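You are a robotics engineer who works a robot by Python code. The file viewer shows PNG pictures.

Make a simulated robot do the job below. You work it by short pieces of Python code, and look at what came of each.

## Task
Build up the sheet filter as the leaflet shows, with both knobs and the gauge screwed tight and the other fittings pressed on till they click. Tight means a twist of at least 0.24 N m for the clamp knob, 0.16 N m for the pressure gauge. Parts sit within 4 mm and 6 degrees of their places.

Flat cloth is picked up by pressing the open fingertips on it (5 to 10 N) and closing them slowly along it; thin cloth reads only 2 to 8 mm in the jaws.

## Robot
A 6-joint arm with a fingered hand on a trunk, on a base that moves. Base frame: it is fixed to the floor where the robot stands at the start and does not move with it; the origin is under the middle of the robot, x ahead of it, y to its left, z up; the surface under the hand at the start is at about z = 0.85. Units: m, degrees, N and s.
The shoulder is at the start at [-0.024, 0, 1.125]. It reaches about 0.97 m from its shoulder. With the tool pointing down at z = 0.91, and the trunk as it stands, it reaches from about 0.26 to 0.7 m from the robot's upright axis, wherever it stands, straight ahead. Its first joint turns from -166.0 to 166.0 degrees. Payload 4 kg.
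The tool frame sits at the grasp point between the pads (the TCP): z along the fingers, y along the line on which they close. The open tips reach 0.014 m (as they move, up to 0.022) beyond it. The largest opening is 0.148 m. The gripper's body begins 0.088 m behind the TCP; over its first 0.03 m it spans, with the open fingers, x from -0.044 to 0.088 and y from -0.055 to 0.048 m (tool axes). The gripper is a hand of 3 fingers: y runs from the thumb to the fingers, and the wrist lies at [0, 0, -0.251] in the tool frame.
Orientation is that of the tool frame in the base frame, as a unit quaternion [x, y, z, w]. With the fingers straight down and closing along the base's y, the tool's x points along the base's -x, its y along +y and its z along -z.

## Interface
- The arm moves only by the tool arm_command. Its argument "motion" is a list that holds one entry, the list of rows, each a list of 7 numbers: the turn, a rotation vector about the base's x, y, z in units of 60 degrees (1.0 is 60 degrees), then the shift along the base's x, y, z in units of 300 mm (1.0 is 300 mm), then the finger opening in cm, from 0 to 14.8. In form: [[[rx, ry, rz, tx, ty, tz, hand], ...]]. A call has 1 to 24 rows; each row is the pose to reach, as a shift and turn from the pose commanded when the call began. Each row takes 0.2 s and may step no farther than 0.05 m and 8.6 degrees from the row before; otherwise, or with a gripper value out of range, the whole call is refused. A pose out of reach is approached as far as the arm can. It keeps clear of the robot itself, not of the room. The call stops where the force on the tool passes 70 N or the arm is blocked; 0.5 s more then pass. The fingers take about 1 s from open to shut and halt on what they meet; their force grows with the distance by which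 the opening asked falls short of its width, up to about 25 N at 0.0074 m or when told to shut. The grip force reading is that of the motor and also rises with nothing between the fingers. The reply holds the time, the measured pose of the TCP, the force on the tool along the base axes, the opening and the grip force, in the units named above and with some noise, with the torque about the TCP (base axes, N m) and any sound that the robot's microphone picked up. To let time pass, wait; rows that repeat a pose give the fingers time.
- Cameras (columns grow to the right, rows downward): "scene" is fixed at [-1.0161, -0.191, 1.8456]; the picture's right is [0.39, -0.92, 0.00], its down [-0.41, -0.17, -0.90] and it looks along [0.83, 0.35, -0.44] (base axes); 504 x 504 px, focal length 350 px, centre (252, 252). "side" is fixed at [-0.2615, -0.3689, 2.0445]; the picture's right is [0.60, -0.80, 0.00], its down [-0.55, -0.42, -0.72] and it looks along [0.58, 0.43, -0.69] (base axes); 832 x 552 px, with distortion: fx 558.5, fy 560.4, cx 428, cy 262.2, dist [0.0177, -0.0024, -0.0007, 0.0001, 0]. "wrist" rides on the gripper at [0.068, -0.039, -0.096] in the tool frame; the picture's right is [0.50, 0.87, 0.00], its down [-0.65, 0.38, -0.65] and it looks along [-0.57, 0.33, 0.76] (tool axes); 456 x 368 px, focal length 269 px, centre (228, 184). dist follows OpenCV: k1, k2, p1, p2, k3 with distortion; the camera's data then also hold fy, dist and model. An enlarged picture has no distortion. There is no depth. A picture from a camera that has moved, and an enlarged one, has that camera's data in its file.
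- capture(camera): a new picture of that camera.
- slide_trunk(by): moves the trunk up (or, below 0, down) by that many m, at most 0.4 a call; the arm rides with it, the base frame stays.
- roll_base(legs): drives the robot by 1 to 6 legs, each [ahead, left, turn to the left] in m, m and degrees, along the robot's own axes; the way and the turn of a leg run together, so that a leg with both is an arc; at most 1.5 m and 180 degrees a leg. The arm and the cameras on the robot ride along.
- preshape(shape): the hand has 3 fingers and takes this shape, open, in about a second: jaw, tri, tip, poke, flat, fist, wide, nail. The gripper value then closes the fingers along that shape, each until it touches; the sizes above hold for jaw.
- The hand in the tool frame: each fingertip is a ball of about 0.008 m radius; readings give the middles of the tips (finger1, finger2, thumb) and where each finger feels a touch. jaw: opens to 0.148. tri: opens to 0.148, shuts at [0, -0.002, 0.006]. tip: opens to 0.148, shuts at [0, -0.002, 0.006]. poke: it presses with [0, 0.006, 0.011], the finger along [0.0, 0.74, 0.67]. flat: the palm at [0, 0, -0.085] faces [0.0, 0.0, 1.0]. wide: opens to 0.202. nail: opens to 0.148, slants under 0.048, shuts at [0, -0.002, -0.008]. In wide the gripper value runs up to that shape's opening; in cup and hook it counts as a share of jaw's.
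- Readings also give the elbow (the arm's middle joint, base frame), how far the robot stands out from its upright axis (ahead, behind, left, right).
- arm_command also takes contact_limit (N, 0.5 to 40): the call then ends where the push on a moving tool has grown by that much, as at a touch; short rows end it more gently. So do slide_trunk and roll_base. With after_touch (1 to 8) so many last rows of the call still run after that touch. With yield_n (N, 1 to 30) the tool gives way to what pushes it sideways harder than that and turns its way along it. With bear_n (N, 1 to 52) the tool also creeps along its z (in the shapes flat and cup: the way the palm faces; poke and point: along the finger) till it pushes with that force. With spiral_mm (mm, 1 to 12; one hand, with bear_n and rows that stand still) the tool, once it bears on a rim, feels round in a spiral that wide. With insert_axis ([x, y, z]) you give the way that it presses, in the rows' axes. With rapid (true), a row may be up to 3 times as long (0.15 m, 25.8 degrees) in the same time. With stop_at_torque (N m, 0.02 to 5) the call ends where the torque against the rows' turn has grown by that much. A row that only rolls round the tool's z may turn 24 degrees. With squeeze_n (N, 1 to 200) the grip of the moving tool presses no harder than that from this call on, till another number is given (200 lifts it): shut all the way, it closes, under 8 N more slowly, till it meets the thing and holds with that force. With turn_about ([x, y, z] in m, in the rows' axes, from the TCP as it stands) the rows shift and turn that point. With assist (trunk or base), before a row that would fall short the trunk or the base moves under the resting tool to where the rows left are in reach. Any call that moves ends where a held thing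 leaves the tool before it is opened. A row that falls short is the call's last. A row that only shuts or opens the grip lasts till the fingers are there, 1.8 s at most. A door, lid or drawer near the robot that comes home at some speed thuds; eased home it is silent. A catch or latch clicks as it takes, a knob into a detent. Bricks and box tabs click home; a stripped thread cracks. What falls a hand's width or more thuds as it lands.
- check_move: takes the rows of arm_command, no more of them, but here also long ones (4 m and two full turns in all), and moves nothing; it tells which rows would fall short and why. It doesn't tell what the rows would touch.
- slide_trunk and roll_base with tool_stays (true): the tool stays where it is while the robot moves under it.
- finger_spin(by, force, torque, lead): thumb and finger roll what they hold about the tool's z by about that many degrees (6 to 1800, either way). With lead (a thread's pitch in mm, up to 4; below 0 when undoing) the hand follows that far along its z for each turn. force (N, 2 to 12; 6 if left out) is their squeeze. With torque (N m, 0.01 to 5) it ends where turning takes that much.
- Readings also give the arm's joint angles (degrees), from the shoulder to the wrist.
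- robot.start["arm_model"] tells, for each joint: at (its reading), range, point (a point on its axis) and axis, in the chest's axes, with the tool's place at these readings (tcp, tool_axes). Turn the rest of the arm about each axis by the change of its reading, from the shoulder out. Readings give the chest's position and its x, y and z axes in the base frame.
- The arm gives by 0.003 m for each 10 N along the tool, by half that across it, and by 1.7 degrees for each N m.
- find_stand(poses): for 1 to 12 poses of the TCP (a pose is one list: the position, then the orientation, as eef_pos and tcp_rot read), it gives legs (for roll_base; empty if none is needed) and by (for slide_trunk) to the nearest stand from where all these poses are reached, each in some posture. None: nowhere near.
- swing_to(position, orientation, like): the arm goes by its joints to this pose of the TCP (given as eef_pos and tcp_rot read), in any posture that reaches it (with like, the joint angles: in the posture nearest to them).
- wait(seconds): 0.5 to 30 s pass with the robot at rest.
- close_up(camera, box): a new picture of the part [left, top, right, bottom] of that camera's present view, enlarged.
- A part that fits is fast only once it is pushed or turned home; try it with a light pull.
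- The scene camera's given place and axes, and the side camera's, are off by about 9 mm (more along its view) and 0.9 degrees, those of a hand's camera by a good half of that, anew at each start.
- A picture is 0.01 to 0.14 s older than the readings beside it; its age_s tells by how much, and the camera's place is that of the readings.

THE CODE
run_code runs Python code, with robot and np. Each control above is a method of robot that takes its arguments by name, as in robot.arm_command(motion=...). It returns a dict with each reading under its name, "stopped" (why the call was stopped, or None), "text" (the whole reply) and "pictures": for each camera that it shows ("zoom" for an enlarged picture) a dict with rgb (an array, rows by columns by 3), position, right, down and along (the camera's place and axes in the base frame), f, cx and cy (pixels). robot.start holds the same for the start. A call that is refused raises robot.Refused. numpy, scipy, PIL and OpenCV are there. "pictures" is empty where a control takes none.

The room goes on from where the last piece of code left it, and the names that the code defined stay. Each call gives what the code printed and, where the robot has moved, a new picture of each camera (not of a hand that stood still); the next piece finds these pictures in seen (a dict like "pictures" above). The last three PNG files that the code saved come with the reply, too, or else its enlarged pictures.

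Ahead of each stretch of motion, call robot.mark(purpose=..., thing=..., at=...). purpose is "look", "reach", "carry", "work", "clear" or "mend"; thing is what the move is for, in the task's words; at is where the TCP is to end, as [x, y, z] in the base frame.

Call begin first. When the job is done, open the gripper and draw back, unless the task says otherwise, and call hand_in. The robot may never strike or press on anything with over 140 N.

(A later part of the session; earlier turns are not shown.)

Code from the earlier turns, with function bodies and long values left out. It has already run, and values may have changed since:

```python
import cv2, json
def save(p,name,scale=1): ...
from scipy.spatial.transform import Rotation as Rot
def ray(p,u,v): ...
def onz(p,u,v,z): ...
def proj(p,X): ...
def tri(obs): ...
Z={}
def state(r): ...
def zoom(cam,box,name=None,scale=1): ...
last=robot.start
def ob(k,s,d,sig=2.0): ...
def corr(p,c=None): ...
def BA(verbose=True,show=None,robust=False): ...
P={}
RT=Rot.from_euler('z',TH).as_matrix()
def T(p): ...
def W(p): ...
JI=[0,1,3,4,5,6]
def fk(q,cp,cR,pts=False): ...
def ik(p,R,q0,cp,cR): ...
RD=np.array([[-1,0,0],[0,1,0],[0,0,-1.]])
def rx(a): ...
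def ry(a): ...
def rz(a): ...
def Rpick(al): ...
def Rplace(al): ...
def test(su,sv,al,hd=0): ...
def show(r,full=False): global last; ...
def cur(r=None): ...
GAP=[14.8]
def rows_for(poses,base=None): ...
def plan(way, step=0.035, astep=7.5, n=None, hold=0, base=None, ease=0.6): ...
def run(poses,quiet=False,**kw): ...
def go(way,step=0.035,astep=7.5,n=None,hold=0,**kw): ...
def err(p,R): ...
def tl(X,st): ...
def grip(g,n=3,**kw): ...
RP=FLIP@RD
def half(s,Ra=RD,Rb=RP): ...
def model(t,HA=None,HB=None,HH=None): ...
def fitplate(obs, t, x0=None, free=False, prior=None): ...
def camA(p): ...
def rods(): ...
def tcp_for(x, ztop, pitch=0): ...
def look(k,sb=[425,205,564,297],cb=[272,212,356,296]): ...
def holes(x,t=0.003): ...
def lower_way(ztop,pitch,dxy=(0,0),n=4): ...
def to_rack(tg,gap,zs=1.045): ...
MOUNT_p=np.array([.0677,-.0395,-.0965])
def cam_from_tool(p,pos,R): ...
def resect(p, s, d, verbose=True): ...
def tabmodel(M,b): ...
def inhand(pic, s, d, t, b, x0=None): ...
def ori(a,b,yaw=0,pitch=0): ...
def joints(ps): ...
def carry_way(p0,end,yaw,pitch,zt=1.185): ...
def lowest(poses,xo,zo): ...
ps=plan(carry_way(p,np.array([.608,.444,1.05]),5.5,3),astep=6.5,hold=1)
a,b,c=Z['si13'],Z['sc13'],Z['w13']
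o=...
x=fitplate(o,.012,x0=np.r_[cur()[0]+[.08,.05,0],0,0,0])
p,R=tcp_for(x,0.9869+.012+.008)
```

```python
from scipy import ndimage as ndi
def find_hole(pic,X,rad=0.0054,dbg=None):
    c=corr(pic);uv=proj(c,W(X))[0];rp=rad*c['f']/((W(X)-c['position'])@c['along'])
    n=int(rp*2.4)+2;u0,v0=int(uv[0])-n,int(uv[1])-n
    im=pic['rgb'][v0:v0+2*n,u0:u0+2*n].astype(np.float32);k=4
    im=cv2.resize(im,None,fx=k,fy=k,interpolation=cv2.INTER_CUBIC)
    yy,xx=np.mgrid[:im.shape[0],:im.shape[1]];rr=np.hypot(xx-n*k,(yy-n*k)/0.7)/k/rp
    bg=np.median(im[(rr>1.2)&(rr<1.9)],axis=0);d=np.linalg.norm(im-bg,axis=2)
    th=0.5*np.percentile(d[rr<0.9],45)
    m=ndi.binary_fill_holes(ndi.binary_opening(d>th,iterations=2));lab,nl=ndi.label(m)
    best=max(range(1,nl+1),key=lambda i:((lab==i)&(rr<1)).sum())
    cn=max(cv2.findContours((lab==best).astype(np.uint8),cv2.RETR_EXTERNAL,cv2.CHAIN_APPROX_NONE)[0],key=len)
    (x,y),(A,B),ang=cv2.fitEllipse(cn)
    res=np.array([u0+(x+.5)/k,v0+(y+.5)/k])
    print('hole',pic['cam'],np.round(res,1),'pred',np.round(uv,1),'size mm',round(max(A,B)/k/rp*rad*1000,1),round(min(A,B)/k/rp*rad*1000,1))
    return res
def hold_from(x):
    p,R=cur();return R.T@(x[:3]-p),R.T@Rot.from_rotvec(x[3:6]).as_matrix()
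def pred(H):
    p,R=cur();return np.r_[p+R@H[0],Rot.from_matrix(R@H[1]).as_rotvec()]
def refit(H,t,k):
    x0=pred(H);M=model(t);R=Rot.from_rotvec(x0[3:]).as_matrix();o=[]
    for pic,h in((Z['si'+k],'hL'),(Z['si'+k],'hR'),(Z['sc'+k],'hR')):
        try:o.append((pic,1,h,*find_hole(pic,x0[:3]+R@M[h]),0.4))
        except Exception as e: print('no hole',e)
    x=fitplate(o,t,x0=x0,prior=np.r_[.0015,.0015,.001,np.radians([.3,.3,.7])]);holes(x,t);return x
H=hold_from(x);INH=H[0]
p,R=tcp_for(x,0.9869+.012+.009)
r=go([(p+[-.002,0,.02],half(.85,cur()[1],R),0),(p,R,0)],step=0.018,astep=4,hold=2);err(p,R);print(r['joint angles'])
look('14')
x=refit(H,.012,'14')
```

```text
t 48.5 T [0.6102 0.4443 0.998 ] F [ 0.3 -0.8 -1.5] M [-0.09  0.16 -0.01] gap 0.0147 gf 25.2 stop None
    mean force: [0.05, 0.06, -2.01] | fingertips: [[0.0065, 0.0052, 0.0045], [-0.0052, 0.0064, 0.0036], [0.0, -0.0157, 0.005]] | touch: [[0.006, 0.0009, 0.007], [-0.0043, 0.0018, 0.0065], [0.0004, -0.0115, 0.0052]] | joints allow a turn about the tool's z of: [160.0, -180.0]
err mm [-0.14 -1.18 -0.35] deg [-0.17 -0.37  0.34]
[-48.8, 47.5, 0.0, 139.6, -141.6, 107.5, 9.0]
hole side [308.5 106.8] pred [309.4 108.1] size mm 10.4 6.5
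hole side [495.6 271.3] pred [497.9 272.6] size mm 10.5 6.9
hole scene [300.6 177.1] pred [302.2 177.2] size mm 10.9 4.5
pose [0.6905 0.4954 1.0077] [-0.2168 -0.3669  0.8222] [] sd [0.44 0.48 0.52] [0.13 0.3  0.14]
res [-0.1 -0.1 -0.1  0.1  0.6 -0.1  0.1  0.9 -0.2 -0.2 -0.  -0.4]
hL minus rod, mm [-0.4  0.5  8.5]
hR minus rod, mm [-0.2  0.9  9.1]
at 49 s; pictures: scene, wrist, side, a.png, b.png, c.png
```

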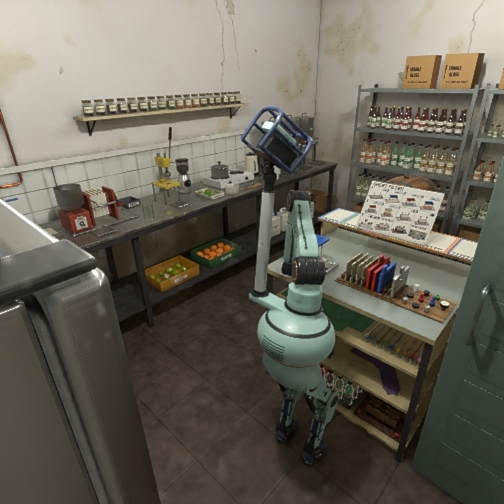

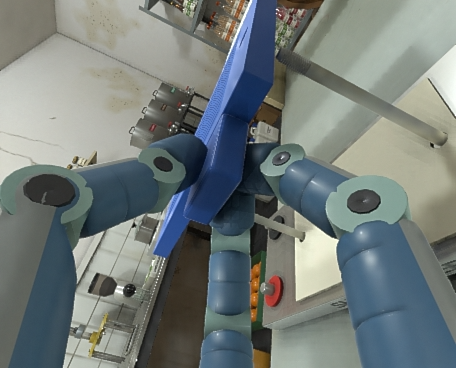

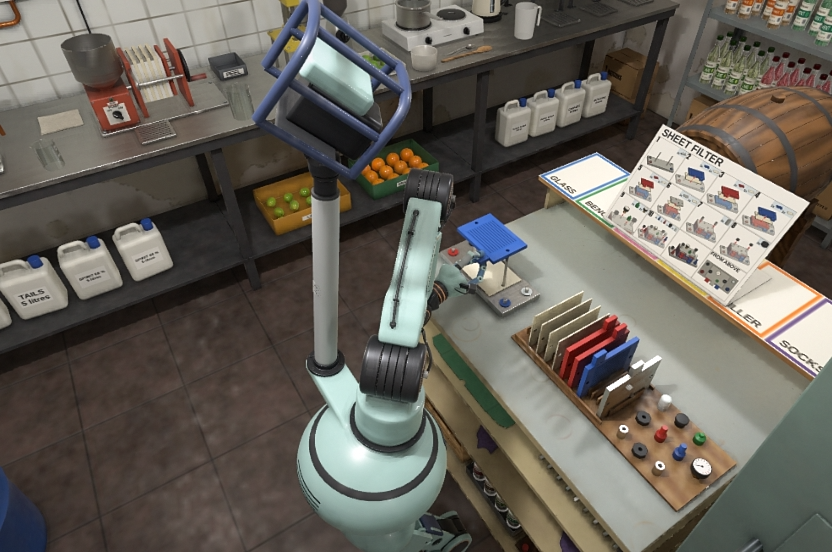

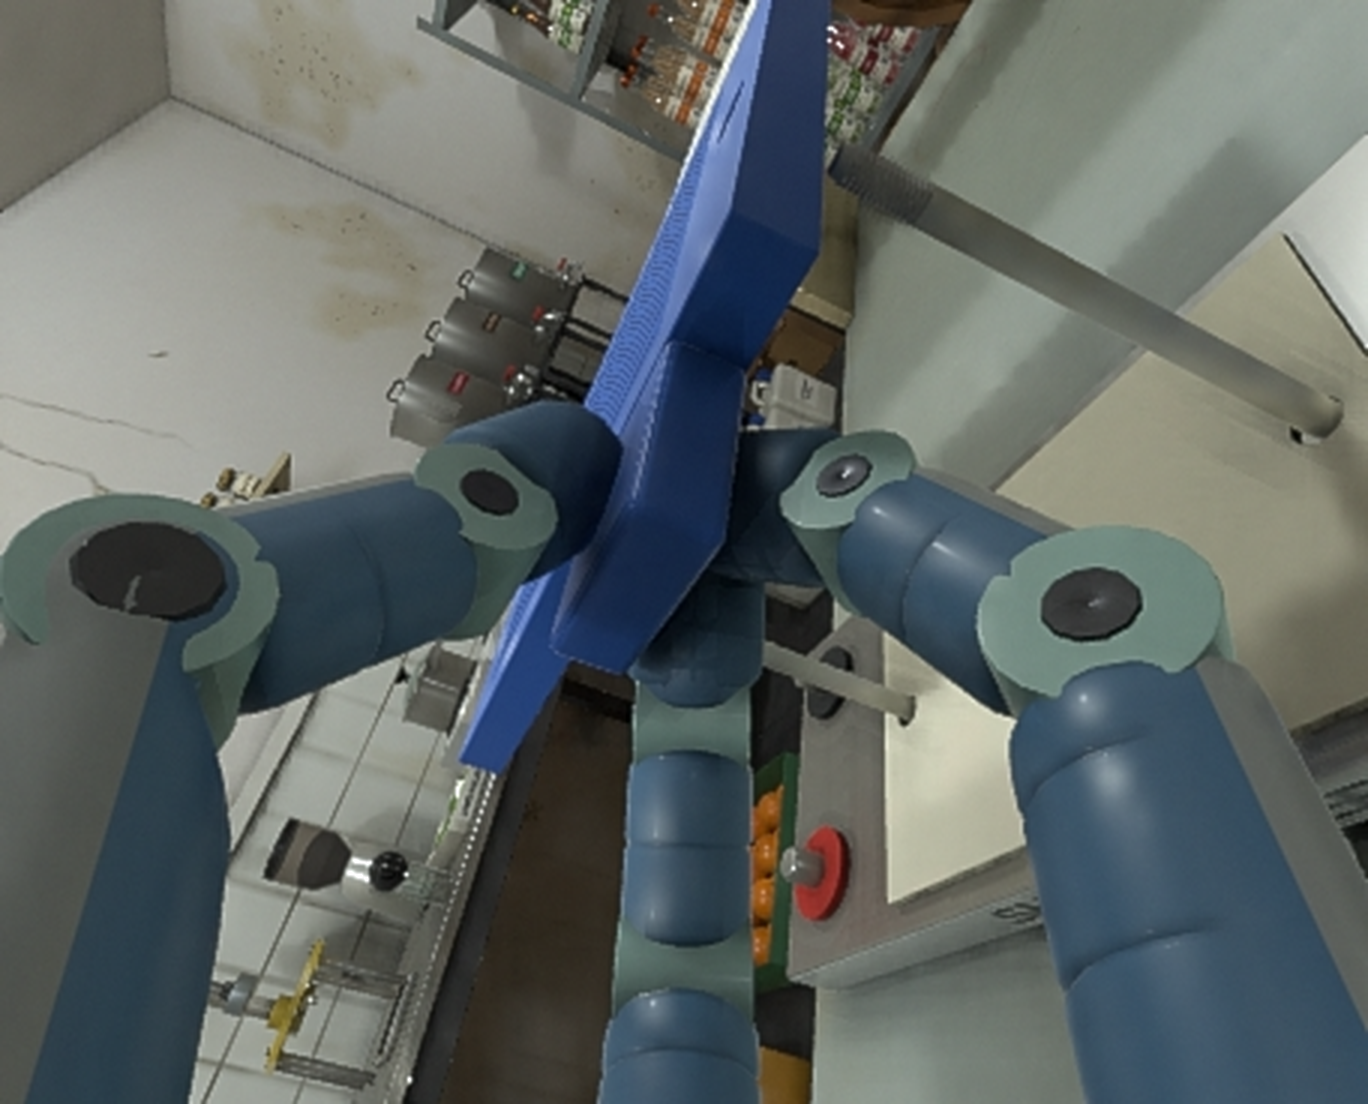

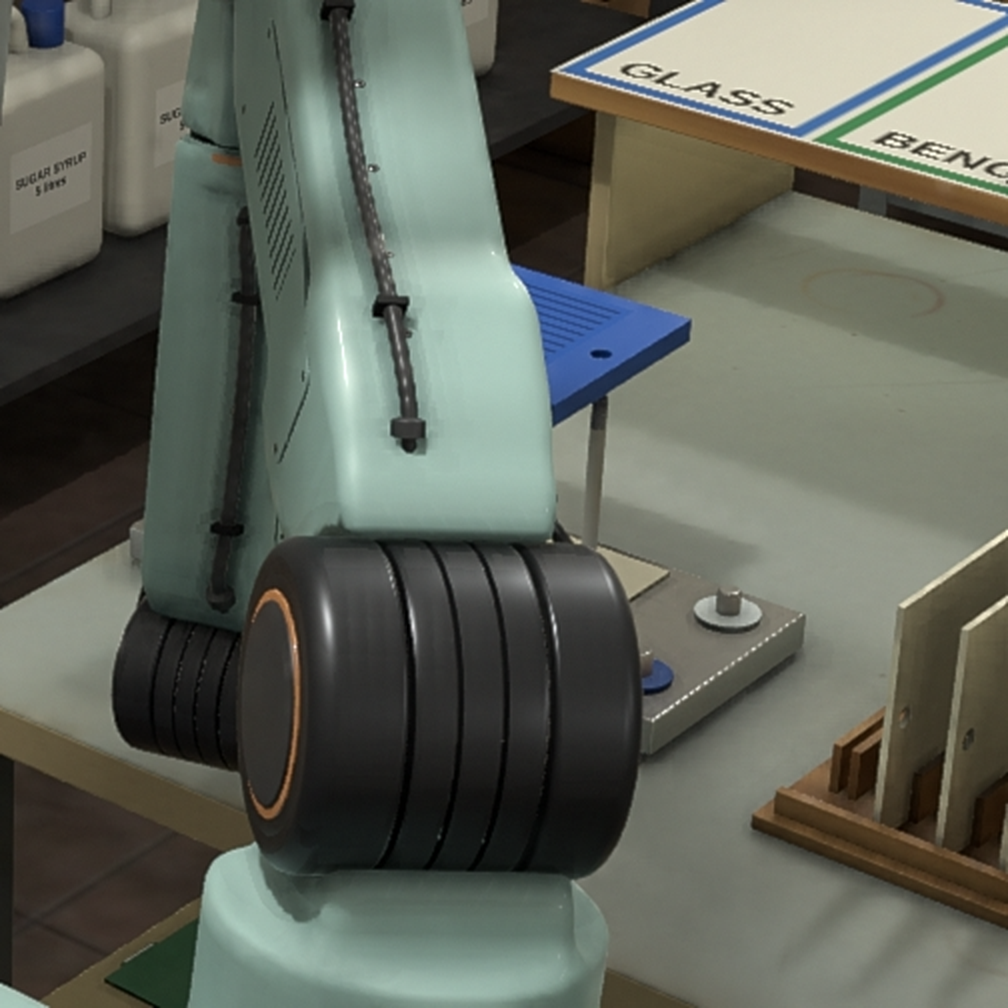

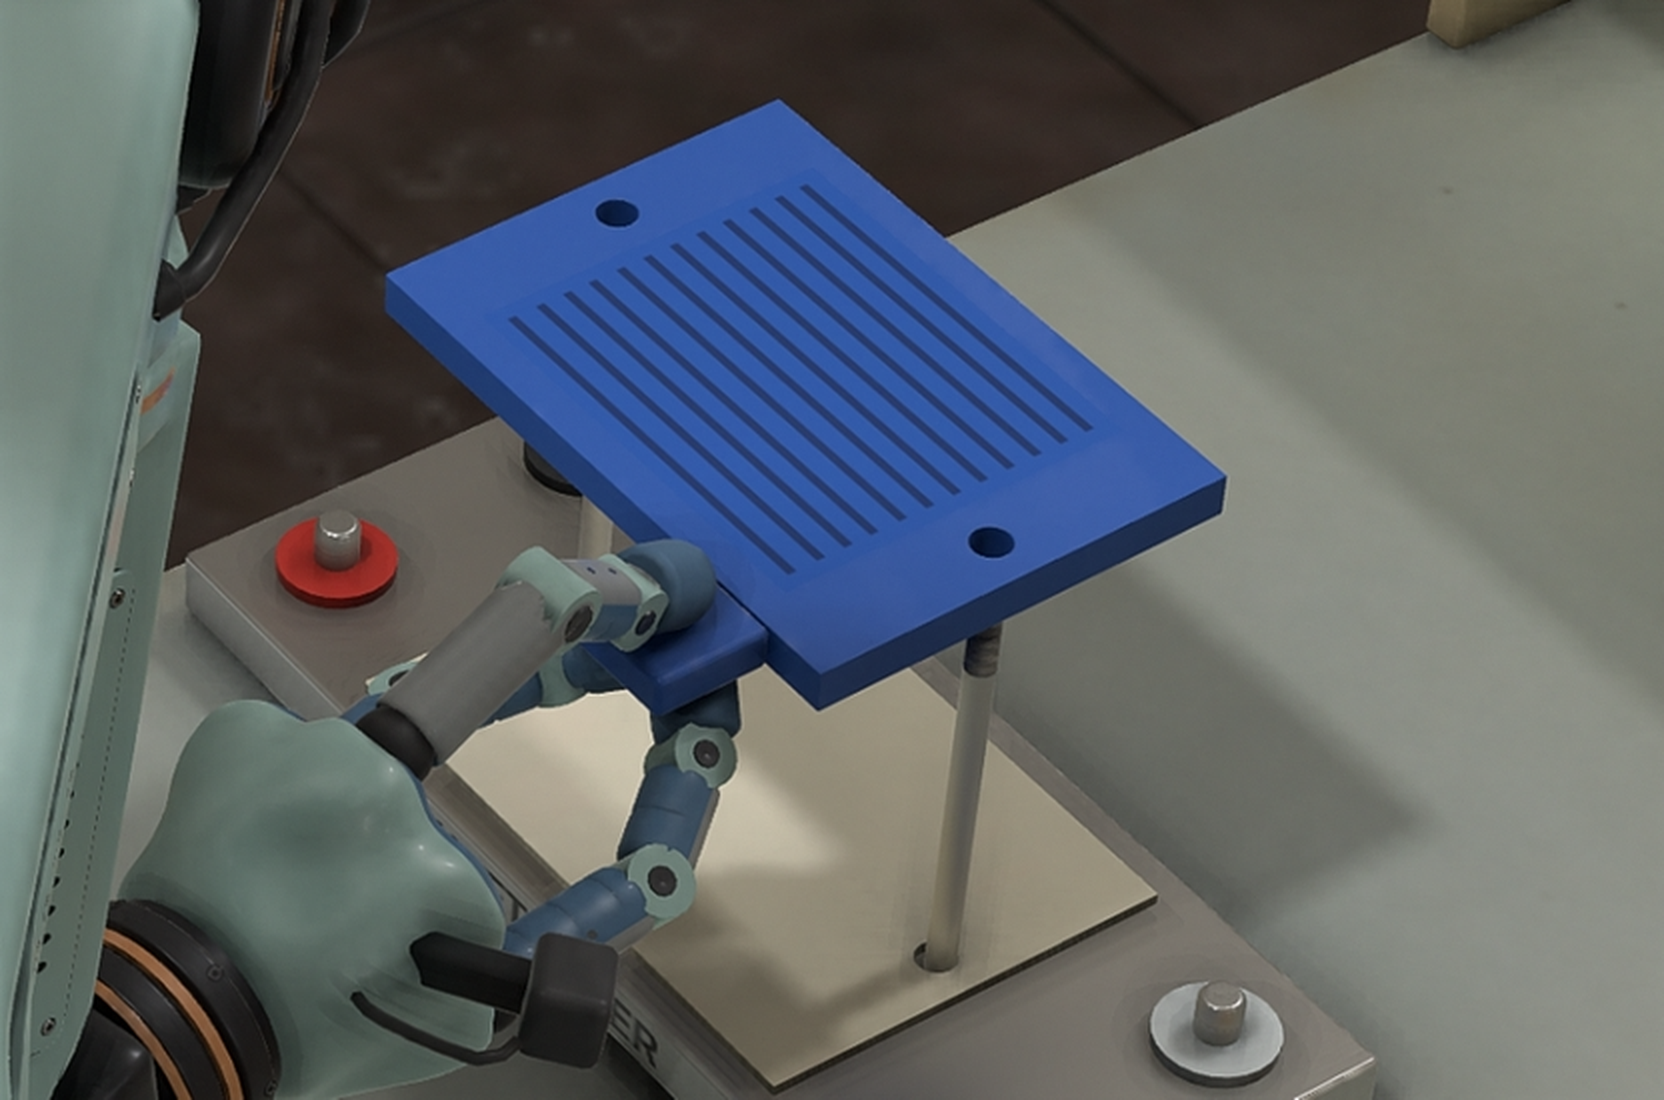

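```python
H=hold_from(x);INH=H[0]
p,R=cur()
r=go([(p+[.0002,-.0006,-.005],R,0),(p+[.0002,-.0006,-.030],R,0)],step=0.005,contact_limit=3.0)
Z['si7']=zoom('side',[425,205,564,297],'c.png',1.6)
```

```text
t 50.4 T [0.6103 0.4452 0.9701] F [ 1.3  0.7 -1.5] M [-0.06  0.14 -0.02] gap 0.0148 gf 25.0 stop None
    fingertips: [[0.0065, 0.0052, 0.0045], [-0.0052, 0.0064, 0.0036], [0.0, -0.0157, 0.005]] | touch: [[0.0063, 0.0003, 0.0066], [-0.0043, 0.0023, 0.0069], [-0.0004, -0.0113, 0.0051]] | joints allow a turn about the tool's z of: [160.0, -180.0]
at 50 s; pictures: scene, wrist, side, c.png
```

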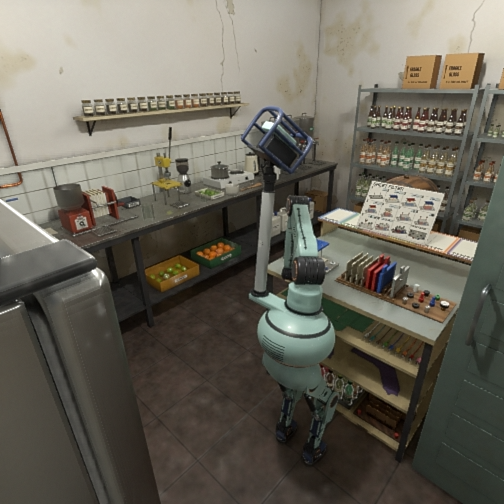

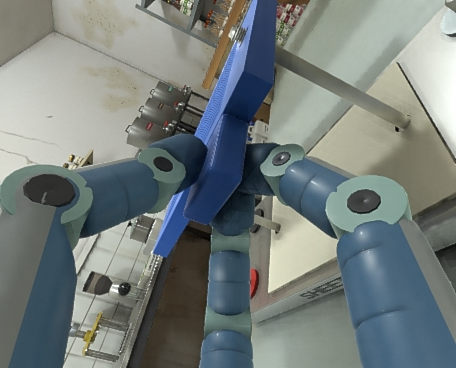

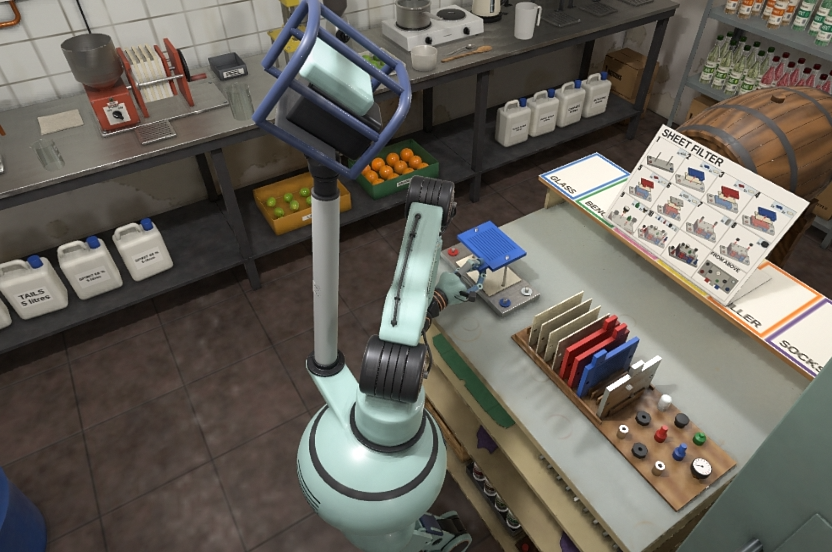

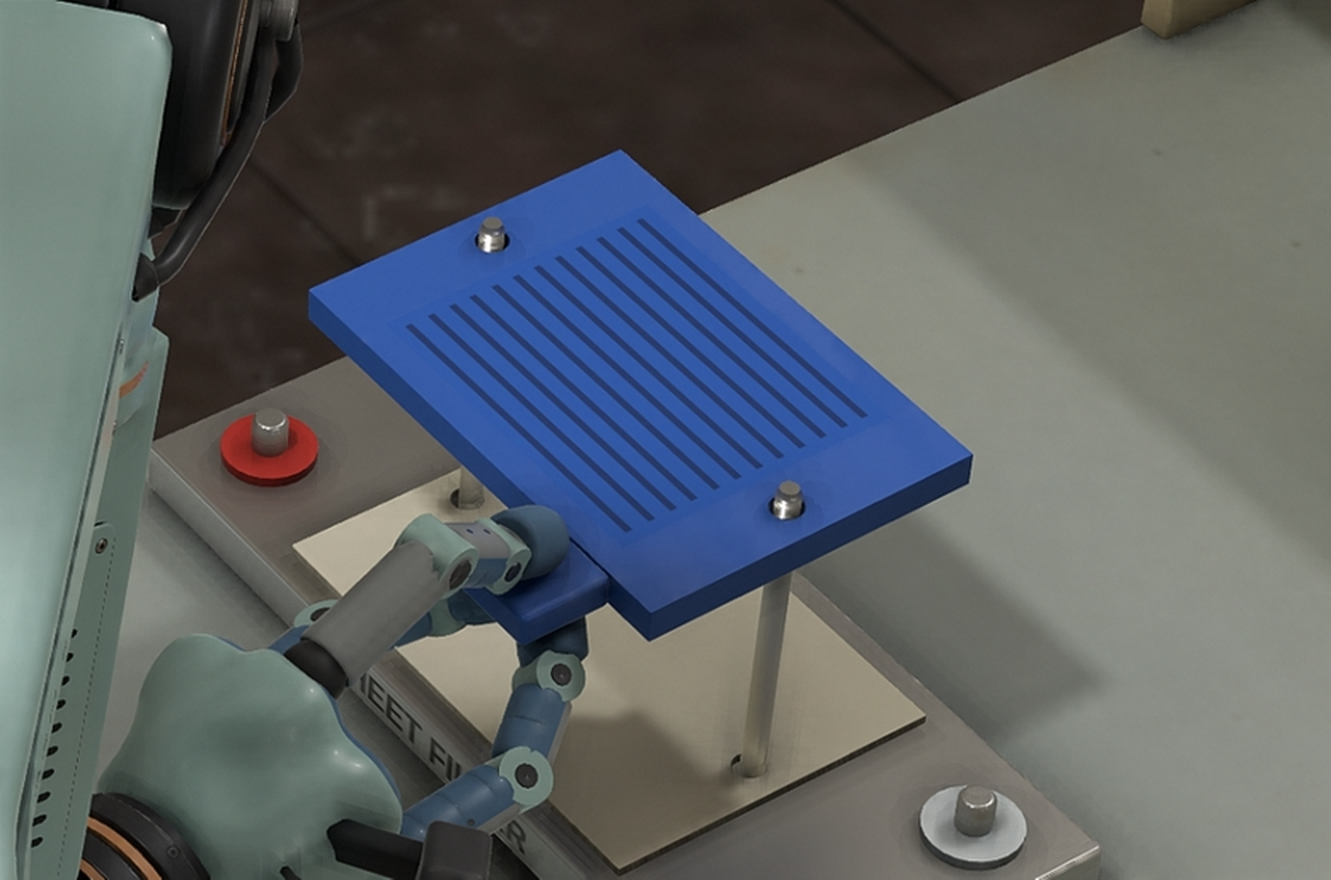

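```python
def lower_way(ztcp,pitch,dxy=(0,0),n=5):
    p,R=cur();c=p+R@INH;way=[];ztop=ztcp+(ry(pitch)@R@INH)[2]
    for s in np.linspace(0,1,n+1)[1:]:
        Rn=ry(pitch*s**1.5)@R;cn=np.array([c[0]+dxy[0]*min(1,3*s),c[1]+dxy[1]*min(1,3*s),c[2]+(ztop-c[2])*s]);way.append((cn-Rn@INH,Rn,0))
    print('plate top ends at',round(ztop,4),'tcp',way[-1][0]);return way
ps=plan(lower_way(.897,6.0),step=0.012);joints(ps)
print(robot.check_move(motion=[rows_for(ps)])['text'])
r=run(ps,contact_limit=7.0)
Z['si7']=zoom('side',[425,235,564,327],'c.png',1.6)
Z['w7']=zoom('wrist',[0,0,456,368],'a.png',2)
```

```text
plate top ends at 0.8983 tcp [0.6097 0.4452 0.897 ]
max joint step [0. 2. 1. 0. 1. 1.] min|J5| 107.0 end [ -47.   61.  132. -142.  107.   14.] 0.0
every row is in reach
fingertips at the last pose, as now bent (base frame): [[0.731, 0.189, 0.891], [0.732, 0.201, 0.891], [0.733, 0.193, 0.912]]
t 53.7 T [0.6114 0.4445 0.8966] F [-1.7 -1.1 -1.6] M [-0.1   0.09  0.01] gap 0.0155 gf 24.9 stop None
    fingertips: [[0.0065, 0.0052, 0.0045], [-0.0052, 0.0064, 0.0036], [0.0, -0.0157, 0.005]] | touch: [[0.0064, 0.0006, 0.0074], [-0.0037, 0.0016, 0.0068], [0.0, -0.0122, 0.0052]] | joints allow a turn about the tool's z of: [150.0, -180.0]
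at 54 s; pictures: scene, wrist, side, c.png, a.png
```

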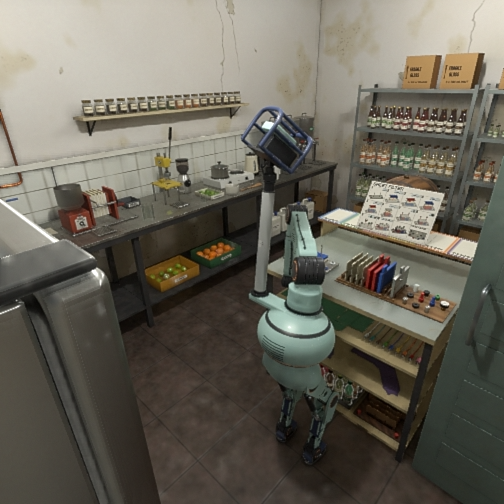

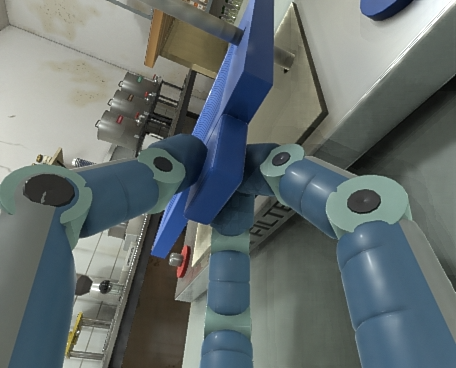

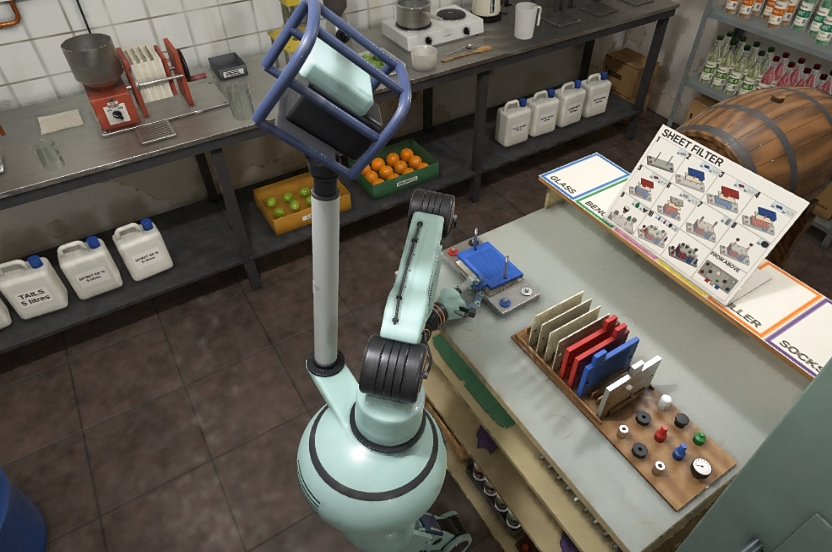

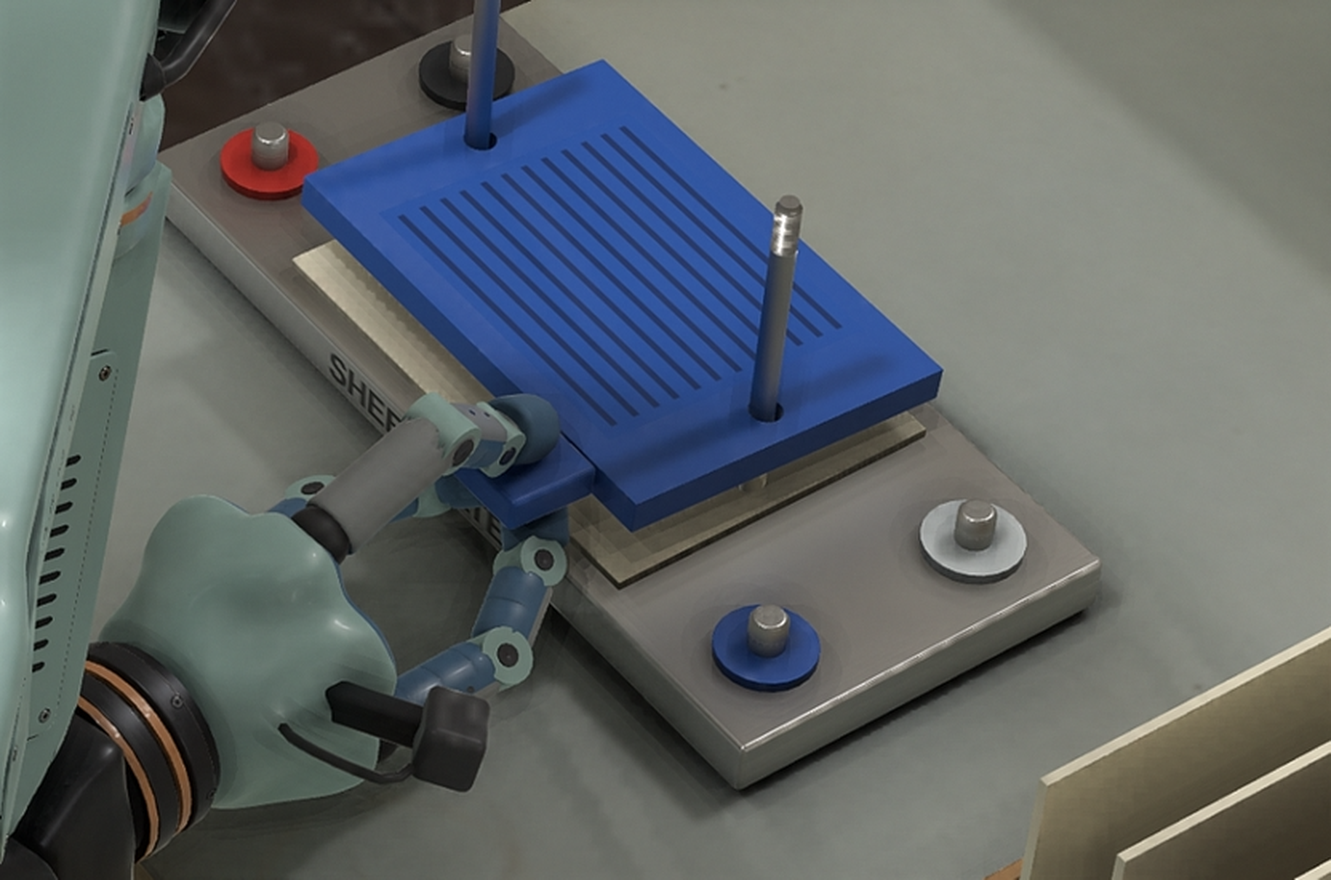

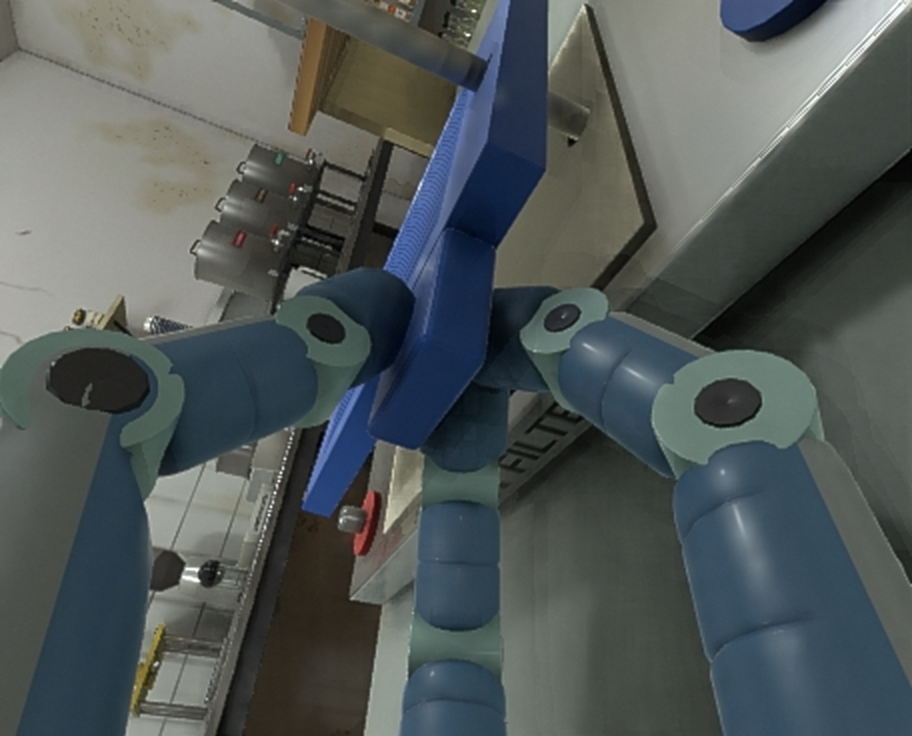

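```python
def release(thing,g=2.9,back=.042,rise=.004):
    p,R=cur();d=-R[:,2].copy();d[2]=0;d/=np.linalg.norm(d)
    robot.mark(purpose='clear',thing=thing,at=W(p+d*back+[0,0,rise]).tolist())
    r=grip(g,n=1)
    p,R=cur()
    return go([(p+d*back*.6,R,g),(p+d*back+[0,0,rise],R,g)],step=0.012)
r=release('blue plate')
Z['si7']=zoom('side',[425,235,564,327],'c.png',1.6)
```

```text
t 55.0 T [0.6112 0.4447 0.8964] F [-0.7  0.2 -0.9] M [-0.02  0.02  0.03] gap 0.03 gf 0.0 stop None
    mean force: [-0.63, 0.31, -1.12] | fingertips: [[0.0195, 0.012, 0.0058], [-0.0221, 0.0125, 0.0061], [-0.0009, -0.0236, 0.0059]] | touch: [[0.0173, 0.0048, 0.0072], -, -] | joints allow a turn about the tool's z of: [150.0, -180.0]
t 56.5 T [0.5682 0.436  0.8999] F [ 1.1 -0.  -0.2] M [-0.    0.01 -0.01] gap 0.0288 gf 0.0 stop None
    fingertips: [[0.0186, 0.0109, 0.0062], [-0.0195, 0.0111, 0.0064], [0.0, -0.0226, 0.006]] | joints allow a turn about the tool's z of: [150.0, -190.0]
at 56 s; pictures: scene, wrist, side, c.png
```

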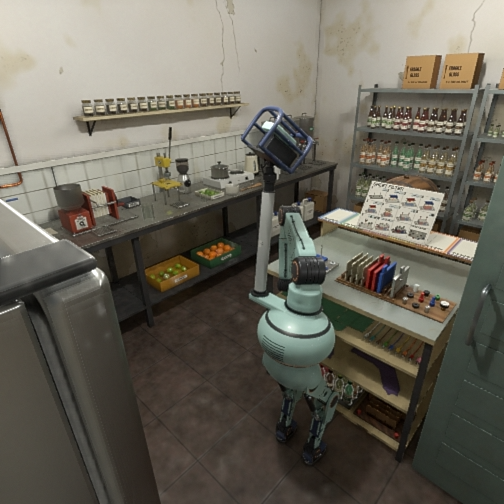

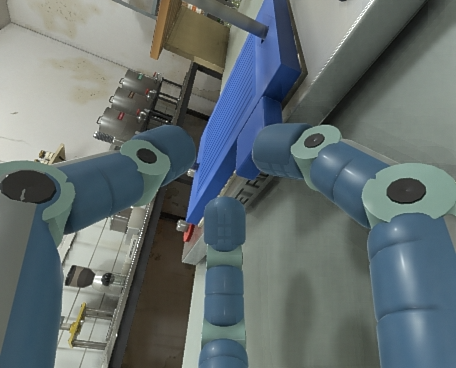

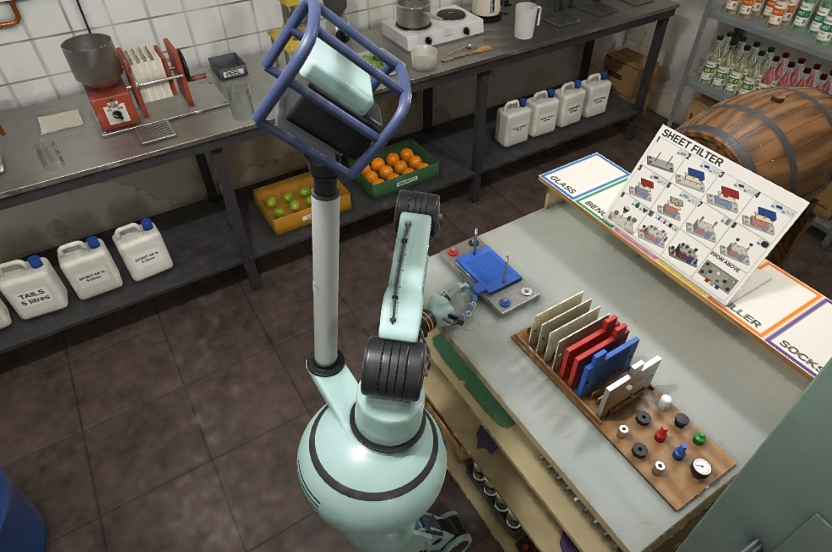

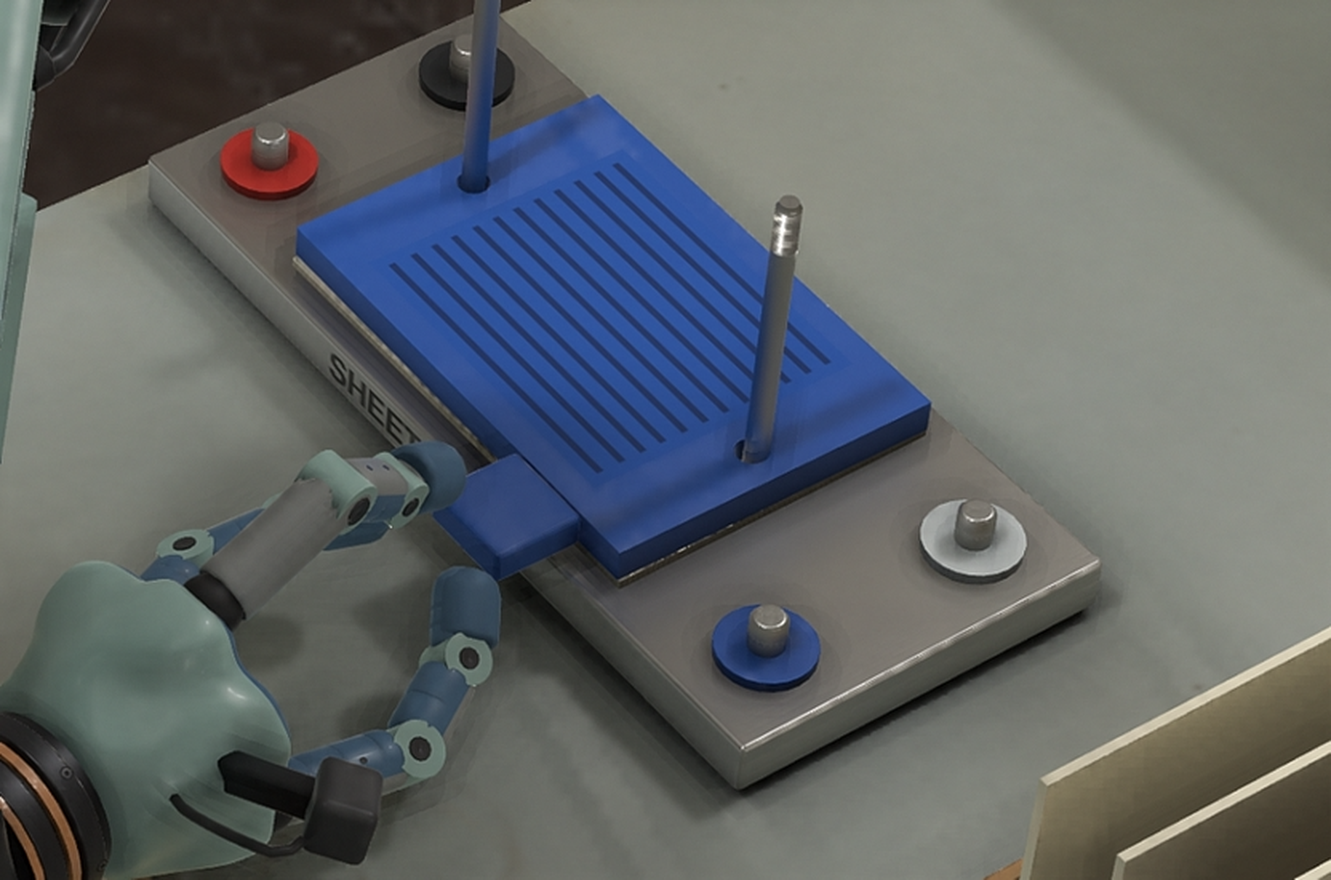

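```python
def to_rack(tg,gap,zs):
    p,R=cur()
    return [([max(p[0]+.012,.585),p[1]-.005,max(p[2]+.05,.96)],half(.14,R,RD),gap),([.63,.55*p[1]+.45*tg[1],1.055],half(.6,R,RD),gap),([tg[0]-.004,tg[1]+.012,zs+.025],half(.96,R,RD),gap),([tg[0],tg[1],zs],RD,gap)]
def truepos(k=None):
    # hand place from the hand camera's own pose (less noisy than the TCP reading)
    c=robot.capture(camera='wrist')['pictures']['wrist'];R=Rot.from_quat(last['tcp_rot']).as_matrix()
    return T(c['position']-R@MOUNT_p)
def fetch(thing,tg,gap,above=.03,R=RD):
    robot.mark(purpose='reach',thing=thing,at=W(tg).tolist())
    ps=plan(to_rack(tg,gap,tg[2]+above),step=0.04,hold=1);joints(ps)
    r=run(ps,quiet=True)
    if r['stopped']: return r
    p,_=cur();q=truepos();print('reading',p,'camera',q);d=tg-.5*(p+q)
    r=go([(p+d*[1,1,.4],RD,gap),(p+d,RD,gap)],step=0.006,contact_limit=3.0,quiet=True)
    print('at',truepos())
    return r
r=fetch('filter sheet',np.array([.7022,.2216,.9742]),2.1)
if not r['stopped']: r=grip(0)
Z['w15']=zoom('wrist',[0,0,456,368],'a.png',2)
```

```text
max joint step [ 5.  8.  5. 12.  9. 10.] min|J5| 38.0 end [ -5.  22.  98.  -1.  53. -84.] 0.0
t 60.9 T [0.7013 0.2228 1.0051] F [0.7 0.8 0. ] M [ 0.   -0.01  0.01] gap 0.0212 gf 0.0 stop None
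reading [0.7013 0.2228 1.0051] camera [0.7026 0.2244 1.0044]
t 62.6 T [0.7026 0.2185 0.9756] F [0.4 0.1 0. ] M [ 0.02 -0.02  0.02] gap 0.0212 gf 0.1 stop None
at [0.7028 0.2191 0.9745]
t 64.1 T [0.7026 0.2185 0.9756] F [-0.5 -0.2 -0.5] M [-0.01  0.02  0.01] gap 0.0031 gf 25.4 stop None
    mean force: [-0.16, -0.02, 0.15] | fingertips: [[0.0042, 0.005, 0.0043], [-0.005, 0.0048, 0.0055], [0.0005, -0.0082, 0.0047]] | touch: [-, [-0.003, 0.0023, 0.0049], [0.0004, -0.0043, 0.0052]] | joints allow a turn about the tool's z of: [250.0, -90.0]
at 64 s; pictures: scene, wrist, side, a.png
```

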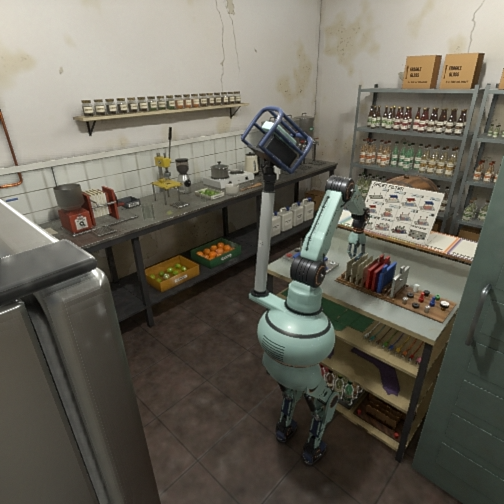

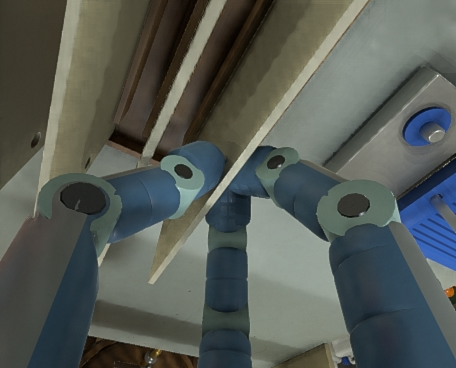

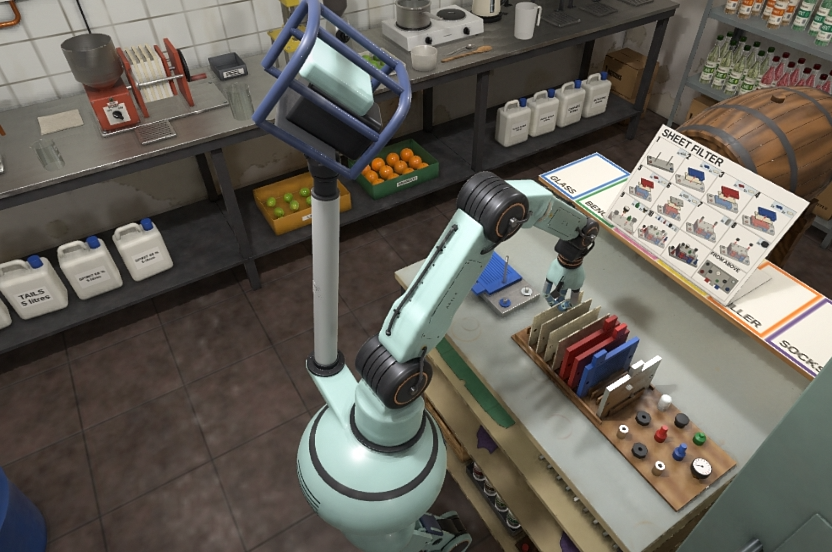

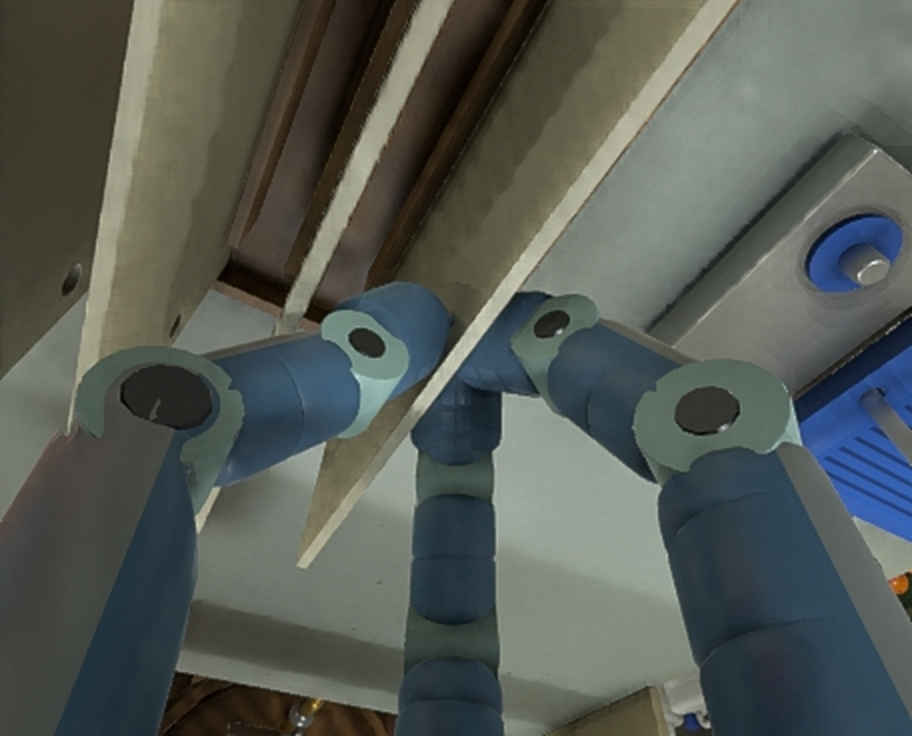

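```python
CMD=[np.array([.7026,.2192,.9748]),cur()[1]]
def run(poses,quiet=False,**kw):
    k=int(np.ceil(len(poses)/24));m=int(np.ceil(len(poses)/k))
    for i in range(0,len(poses),m):
        ch=poses[i:i+m];base=tuple(CMD)
        r=robot.arm_command(motion=[rows_for(ch,base)],**kw);GAP[0]=ch[-1][2];show(r)
        ex=[l for l in r['text'].split('\n') if not any(l.startswith(s) for s in ('t:','eef_pos','tcp_rot','wrist_force','torque:','finger_gap','gripper_force','shape','joint ang','elbow','trunk tr','robot x','stands','chest','stops so','stopped in'))]
        if not quiet: print('   ',' | '.join(ex))
        if r['stopped']:
            p,R=cur()
            if 'line' in r['text']:
                pr=[base]+[c[:2] for c in ch];best=None
                for A,B in zip(pr,pr[1:]):
                    d=B[0]-A[0];s=np.clip((p-A[0])@d/max(d@d,1e-12),0,1);q=A[0]+s*d;e=np.linalg.norm(q-p)+0.02*Rot.from_matrix(half(s,A[1],B[1])@R.T).magnitude()
                    if best is None or e<best[0]: best=(e,q,half(s,A[1],B[1]))
                CMD[:]=best[1:]
            else: CMD[:]=[p,R]
            break
        CMD[:]=[np.array(ch[-1][0]),ch[-1][1]]
    p,R=cur();print('    reading-cmd mm',np.round((p-CMD[0])*1000,1),'camera-cmd',np.round((truepos()-CMD[0])*1000,1),np.round(Rot.from_matrix(R@CMD[1].T).as_rotvec(degrees=True),2))
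    return r
def go(way,step=0.035,astep=7.5,n=None,hold=0,**kw): return run(plan(way,step,astep,n,hold,base=tuple(CMD)),**kw)
def now(): return .5*(cur()[0]+truepos()),cur()[1]
def hold_from(x):
    p,R=now();return R.T@(x[:3]-p),R.T@Rot.from_rotvec(x[3:6]).as_matrix()
def pred(H):
    p,R=now();return np.r_[p+R@H[0],Rot.from_matrix(R@H[1]).as_rotvec()]
def tcp_H(H,ztop):
    m,yaw=rods();R=rz(yaw)@H[1].T;return np.array([m[0],m[1],ztop])-R@H[0],R
def carry(thing,H,t,clear,zlift,xo,zo,zend):
    p0,R0=CMD;pe,Re=tcp_H(H,0.9869+t+clear);dR=Rot.from_matrix(Re@RP.T).as_rotvec()
    robot.mark(purpose='carry',thing=thing,at=W([pe[0],pe[1],zend]).tolist())
    o=lambda a,b:Rot.from_rotvec(dR*b).as_matrix()@ori(a,b)
    L=lambda s,z:[p0[0]+(pe[0]-p0[0])*s,p0[1]+(pe[1]-p0[1])*s,z]
    way=[(L(0,p0[2]+.04),R0,0),(L(0,zlift),R0,0),(L(.1,zlift+.025),o(.14,.12),0),(L(.3,zlift+.03),o(.36,.33),0),(L(.6,zlift+.005),o(.62,.6),0),(L(.86,.5*(zlift+pe[2])+.02),o(.84,.83),0),(L(.99,pe[2]+.03),o(.98,.98),0),(pe,Re,0)]
    ps=plan(way,step=0.034,astep=7.2,hold=2,base=tuple(CMD));print(len(ps),lowest(ps,xo,zo));joints(ps)
    return ps
HS=(np.array([.0025,-.0002,.0595]),RP.T@Rot.from_rotvec([-.6,1.5,-.4],degrees=True).as_matrix())
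H=HS
ps=carry('filter sheet',H,.003,.012,1.11,0,0,.912)
r=run(ps)
look('16')
x=refit(H,.003,'16')
```

```text
28 [0.867, 0.897, 0.932, 0.966, 0.989, 1.003, 1.013, 1.018, 1.022, 1.026, 1.031, 1.036, 1.038, 1.039, 1.04, 1.042, 1.044, 1.045, 1.045, 1.045, 1.045, 1.043, 1.039, 1.033, 1.013, 0.999, 0.999, 0.999]
max joint step [4. 6. 3. 7. 6. 6.] min|J5| 51.0 end [ -57.   46.  126. -125.   95.   -6.] 0.0
t 67.4 T [0.6723 0.3373 1.133 ] F [0.  0.8 0.5] M [0.01 0.03 0.  ] gap 0.0031 gf 24.9 stop None
    fingertips: [[0.0042, 0.005, 0.0043], [-0.005, 0.0048, 0.0055], [0.0005, -0.0082, 0.0047]] | touch: [-, -, [-0.0007, -0.0039, 0.0051]] | joints allow a turn about the tool's z of: [240.0, -100.0]
t 70.4 T [0.6312 0.4957 0.9994] F [ 0.8 -0.4  0. ] M [0.   0.02 0.  ] gap 0.003 gf 25.1 stop None
    mean force: [-0.13, 0.28, 0.07] | fingertips: [[0.0037, 0.0053, 0.0037], [-0.005, 0.0048, 0.0055], [0.0005, -0.0082, 0.0047]] | touch: [-, -, [0.0008, -0.0044, 0.0047]] | joints allow a turn about the tool's z of: [170.0, -160.0]
    reading-cmd mm [-0.2 -0.3 -0.8] camera-cmd [-0.3  0.4 -1. ] [-0.21 -0.06  0.4 ]
hole side [305.  114.3] pred [307.5 117.7] size mm 10.4 6.6
hole side [494.7 284.1] pred [495.4 281.9] size mm 10.6 7.2
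hole scene [299.6 185.5] pred [300.8 183.3] size mm 11.3 5.3
pose [0.6907 0.4964 1.0005] [ 1.1824 -0.0443  1.5789] [] sd [0.44 0.48 0.52] [0.14 0.3  0.14]
res [ 0.8  1.6 -1.1 -1.   0.7 -1.3  0.   0.8 -0.6  4.6  0.1  0.6]
hL minus rod, mm [-1.3  1.5 12. ]
hR minus rod, mm [0.8 2.  9.1]
at 70 s; pictures: scene, wrist, side, a.png, b.png, c.png
```

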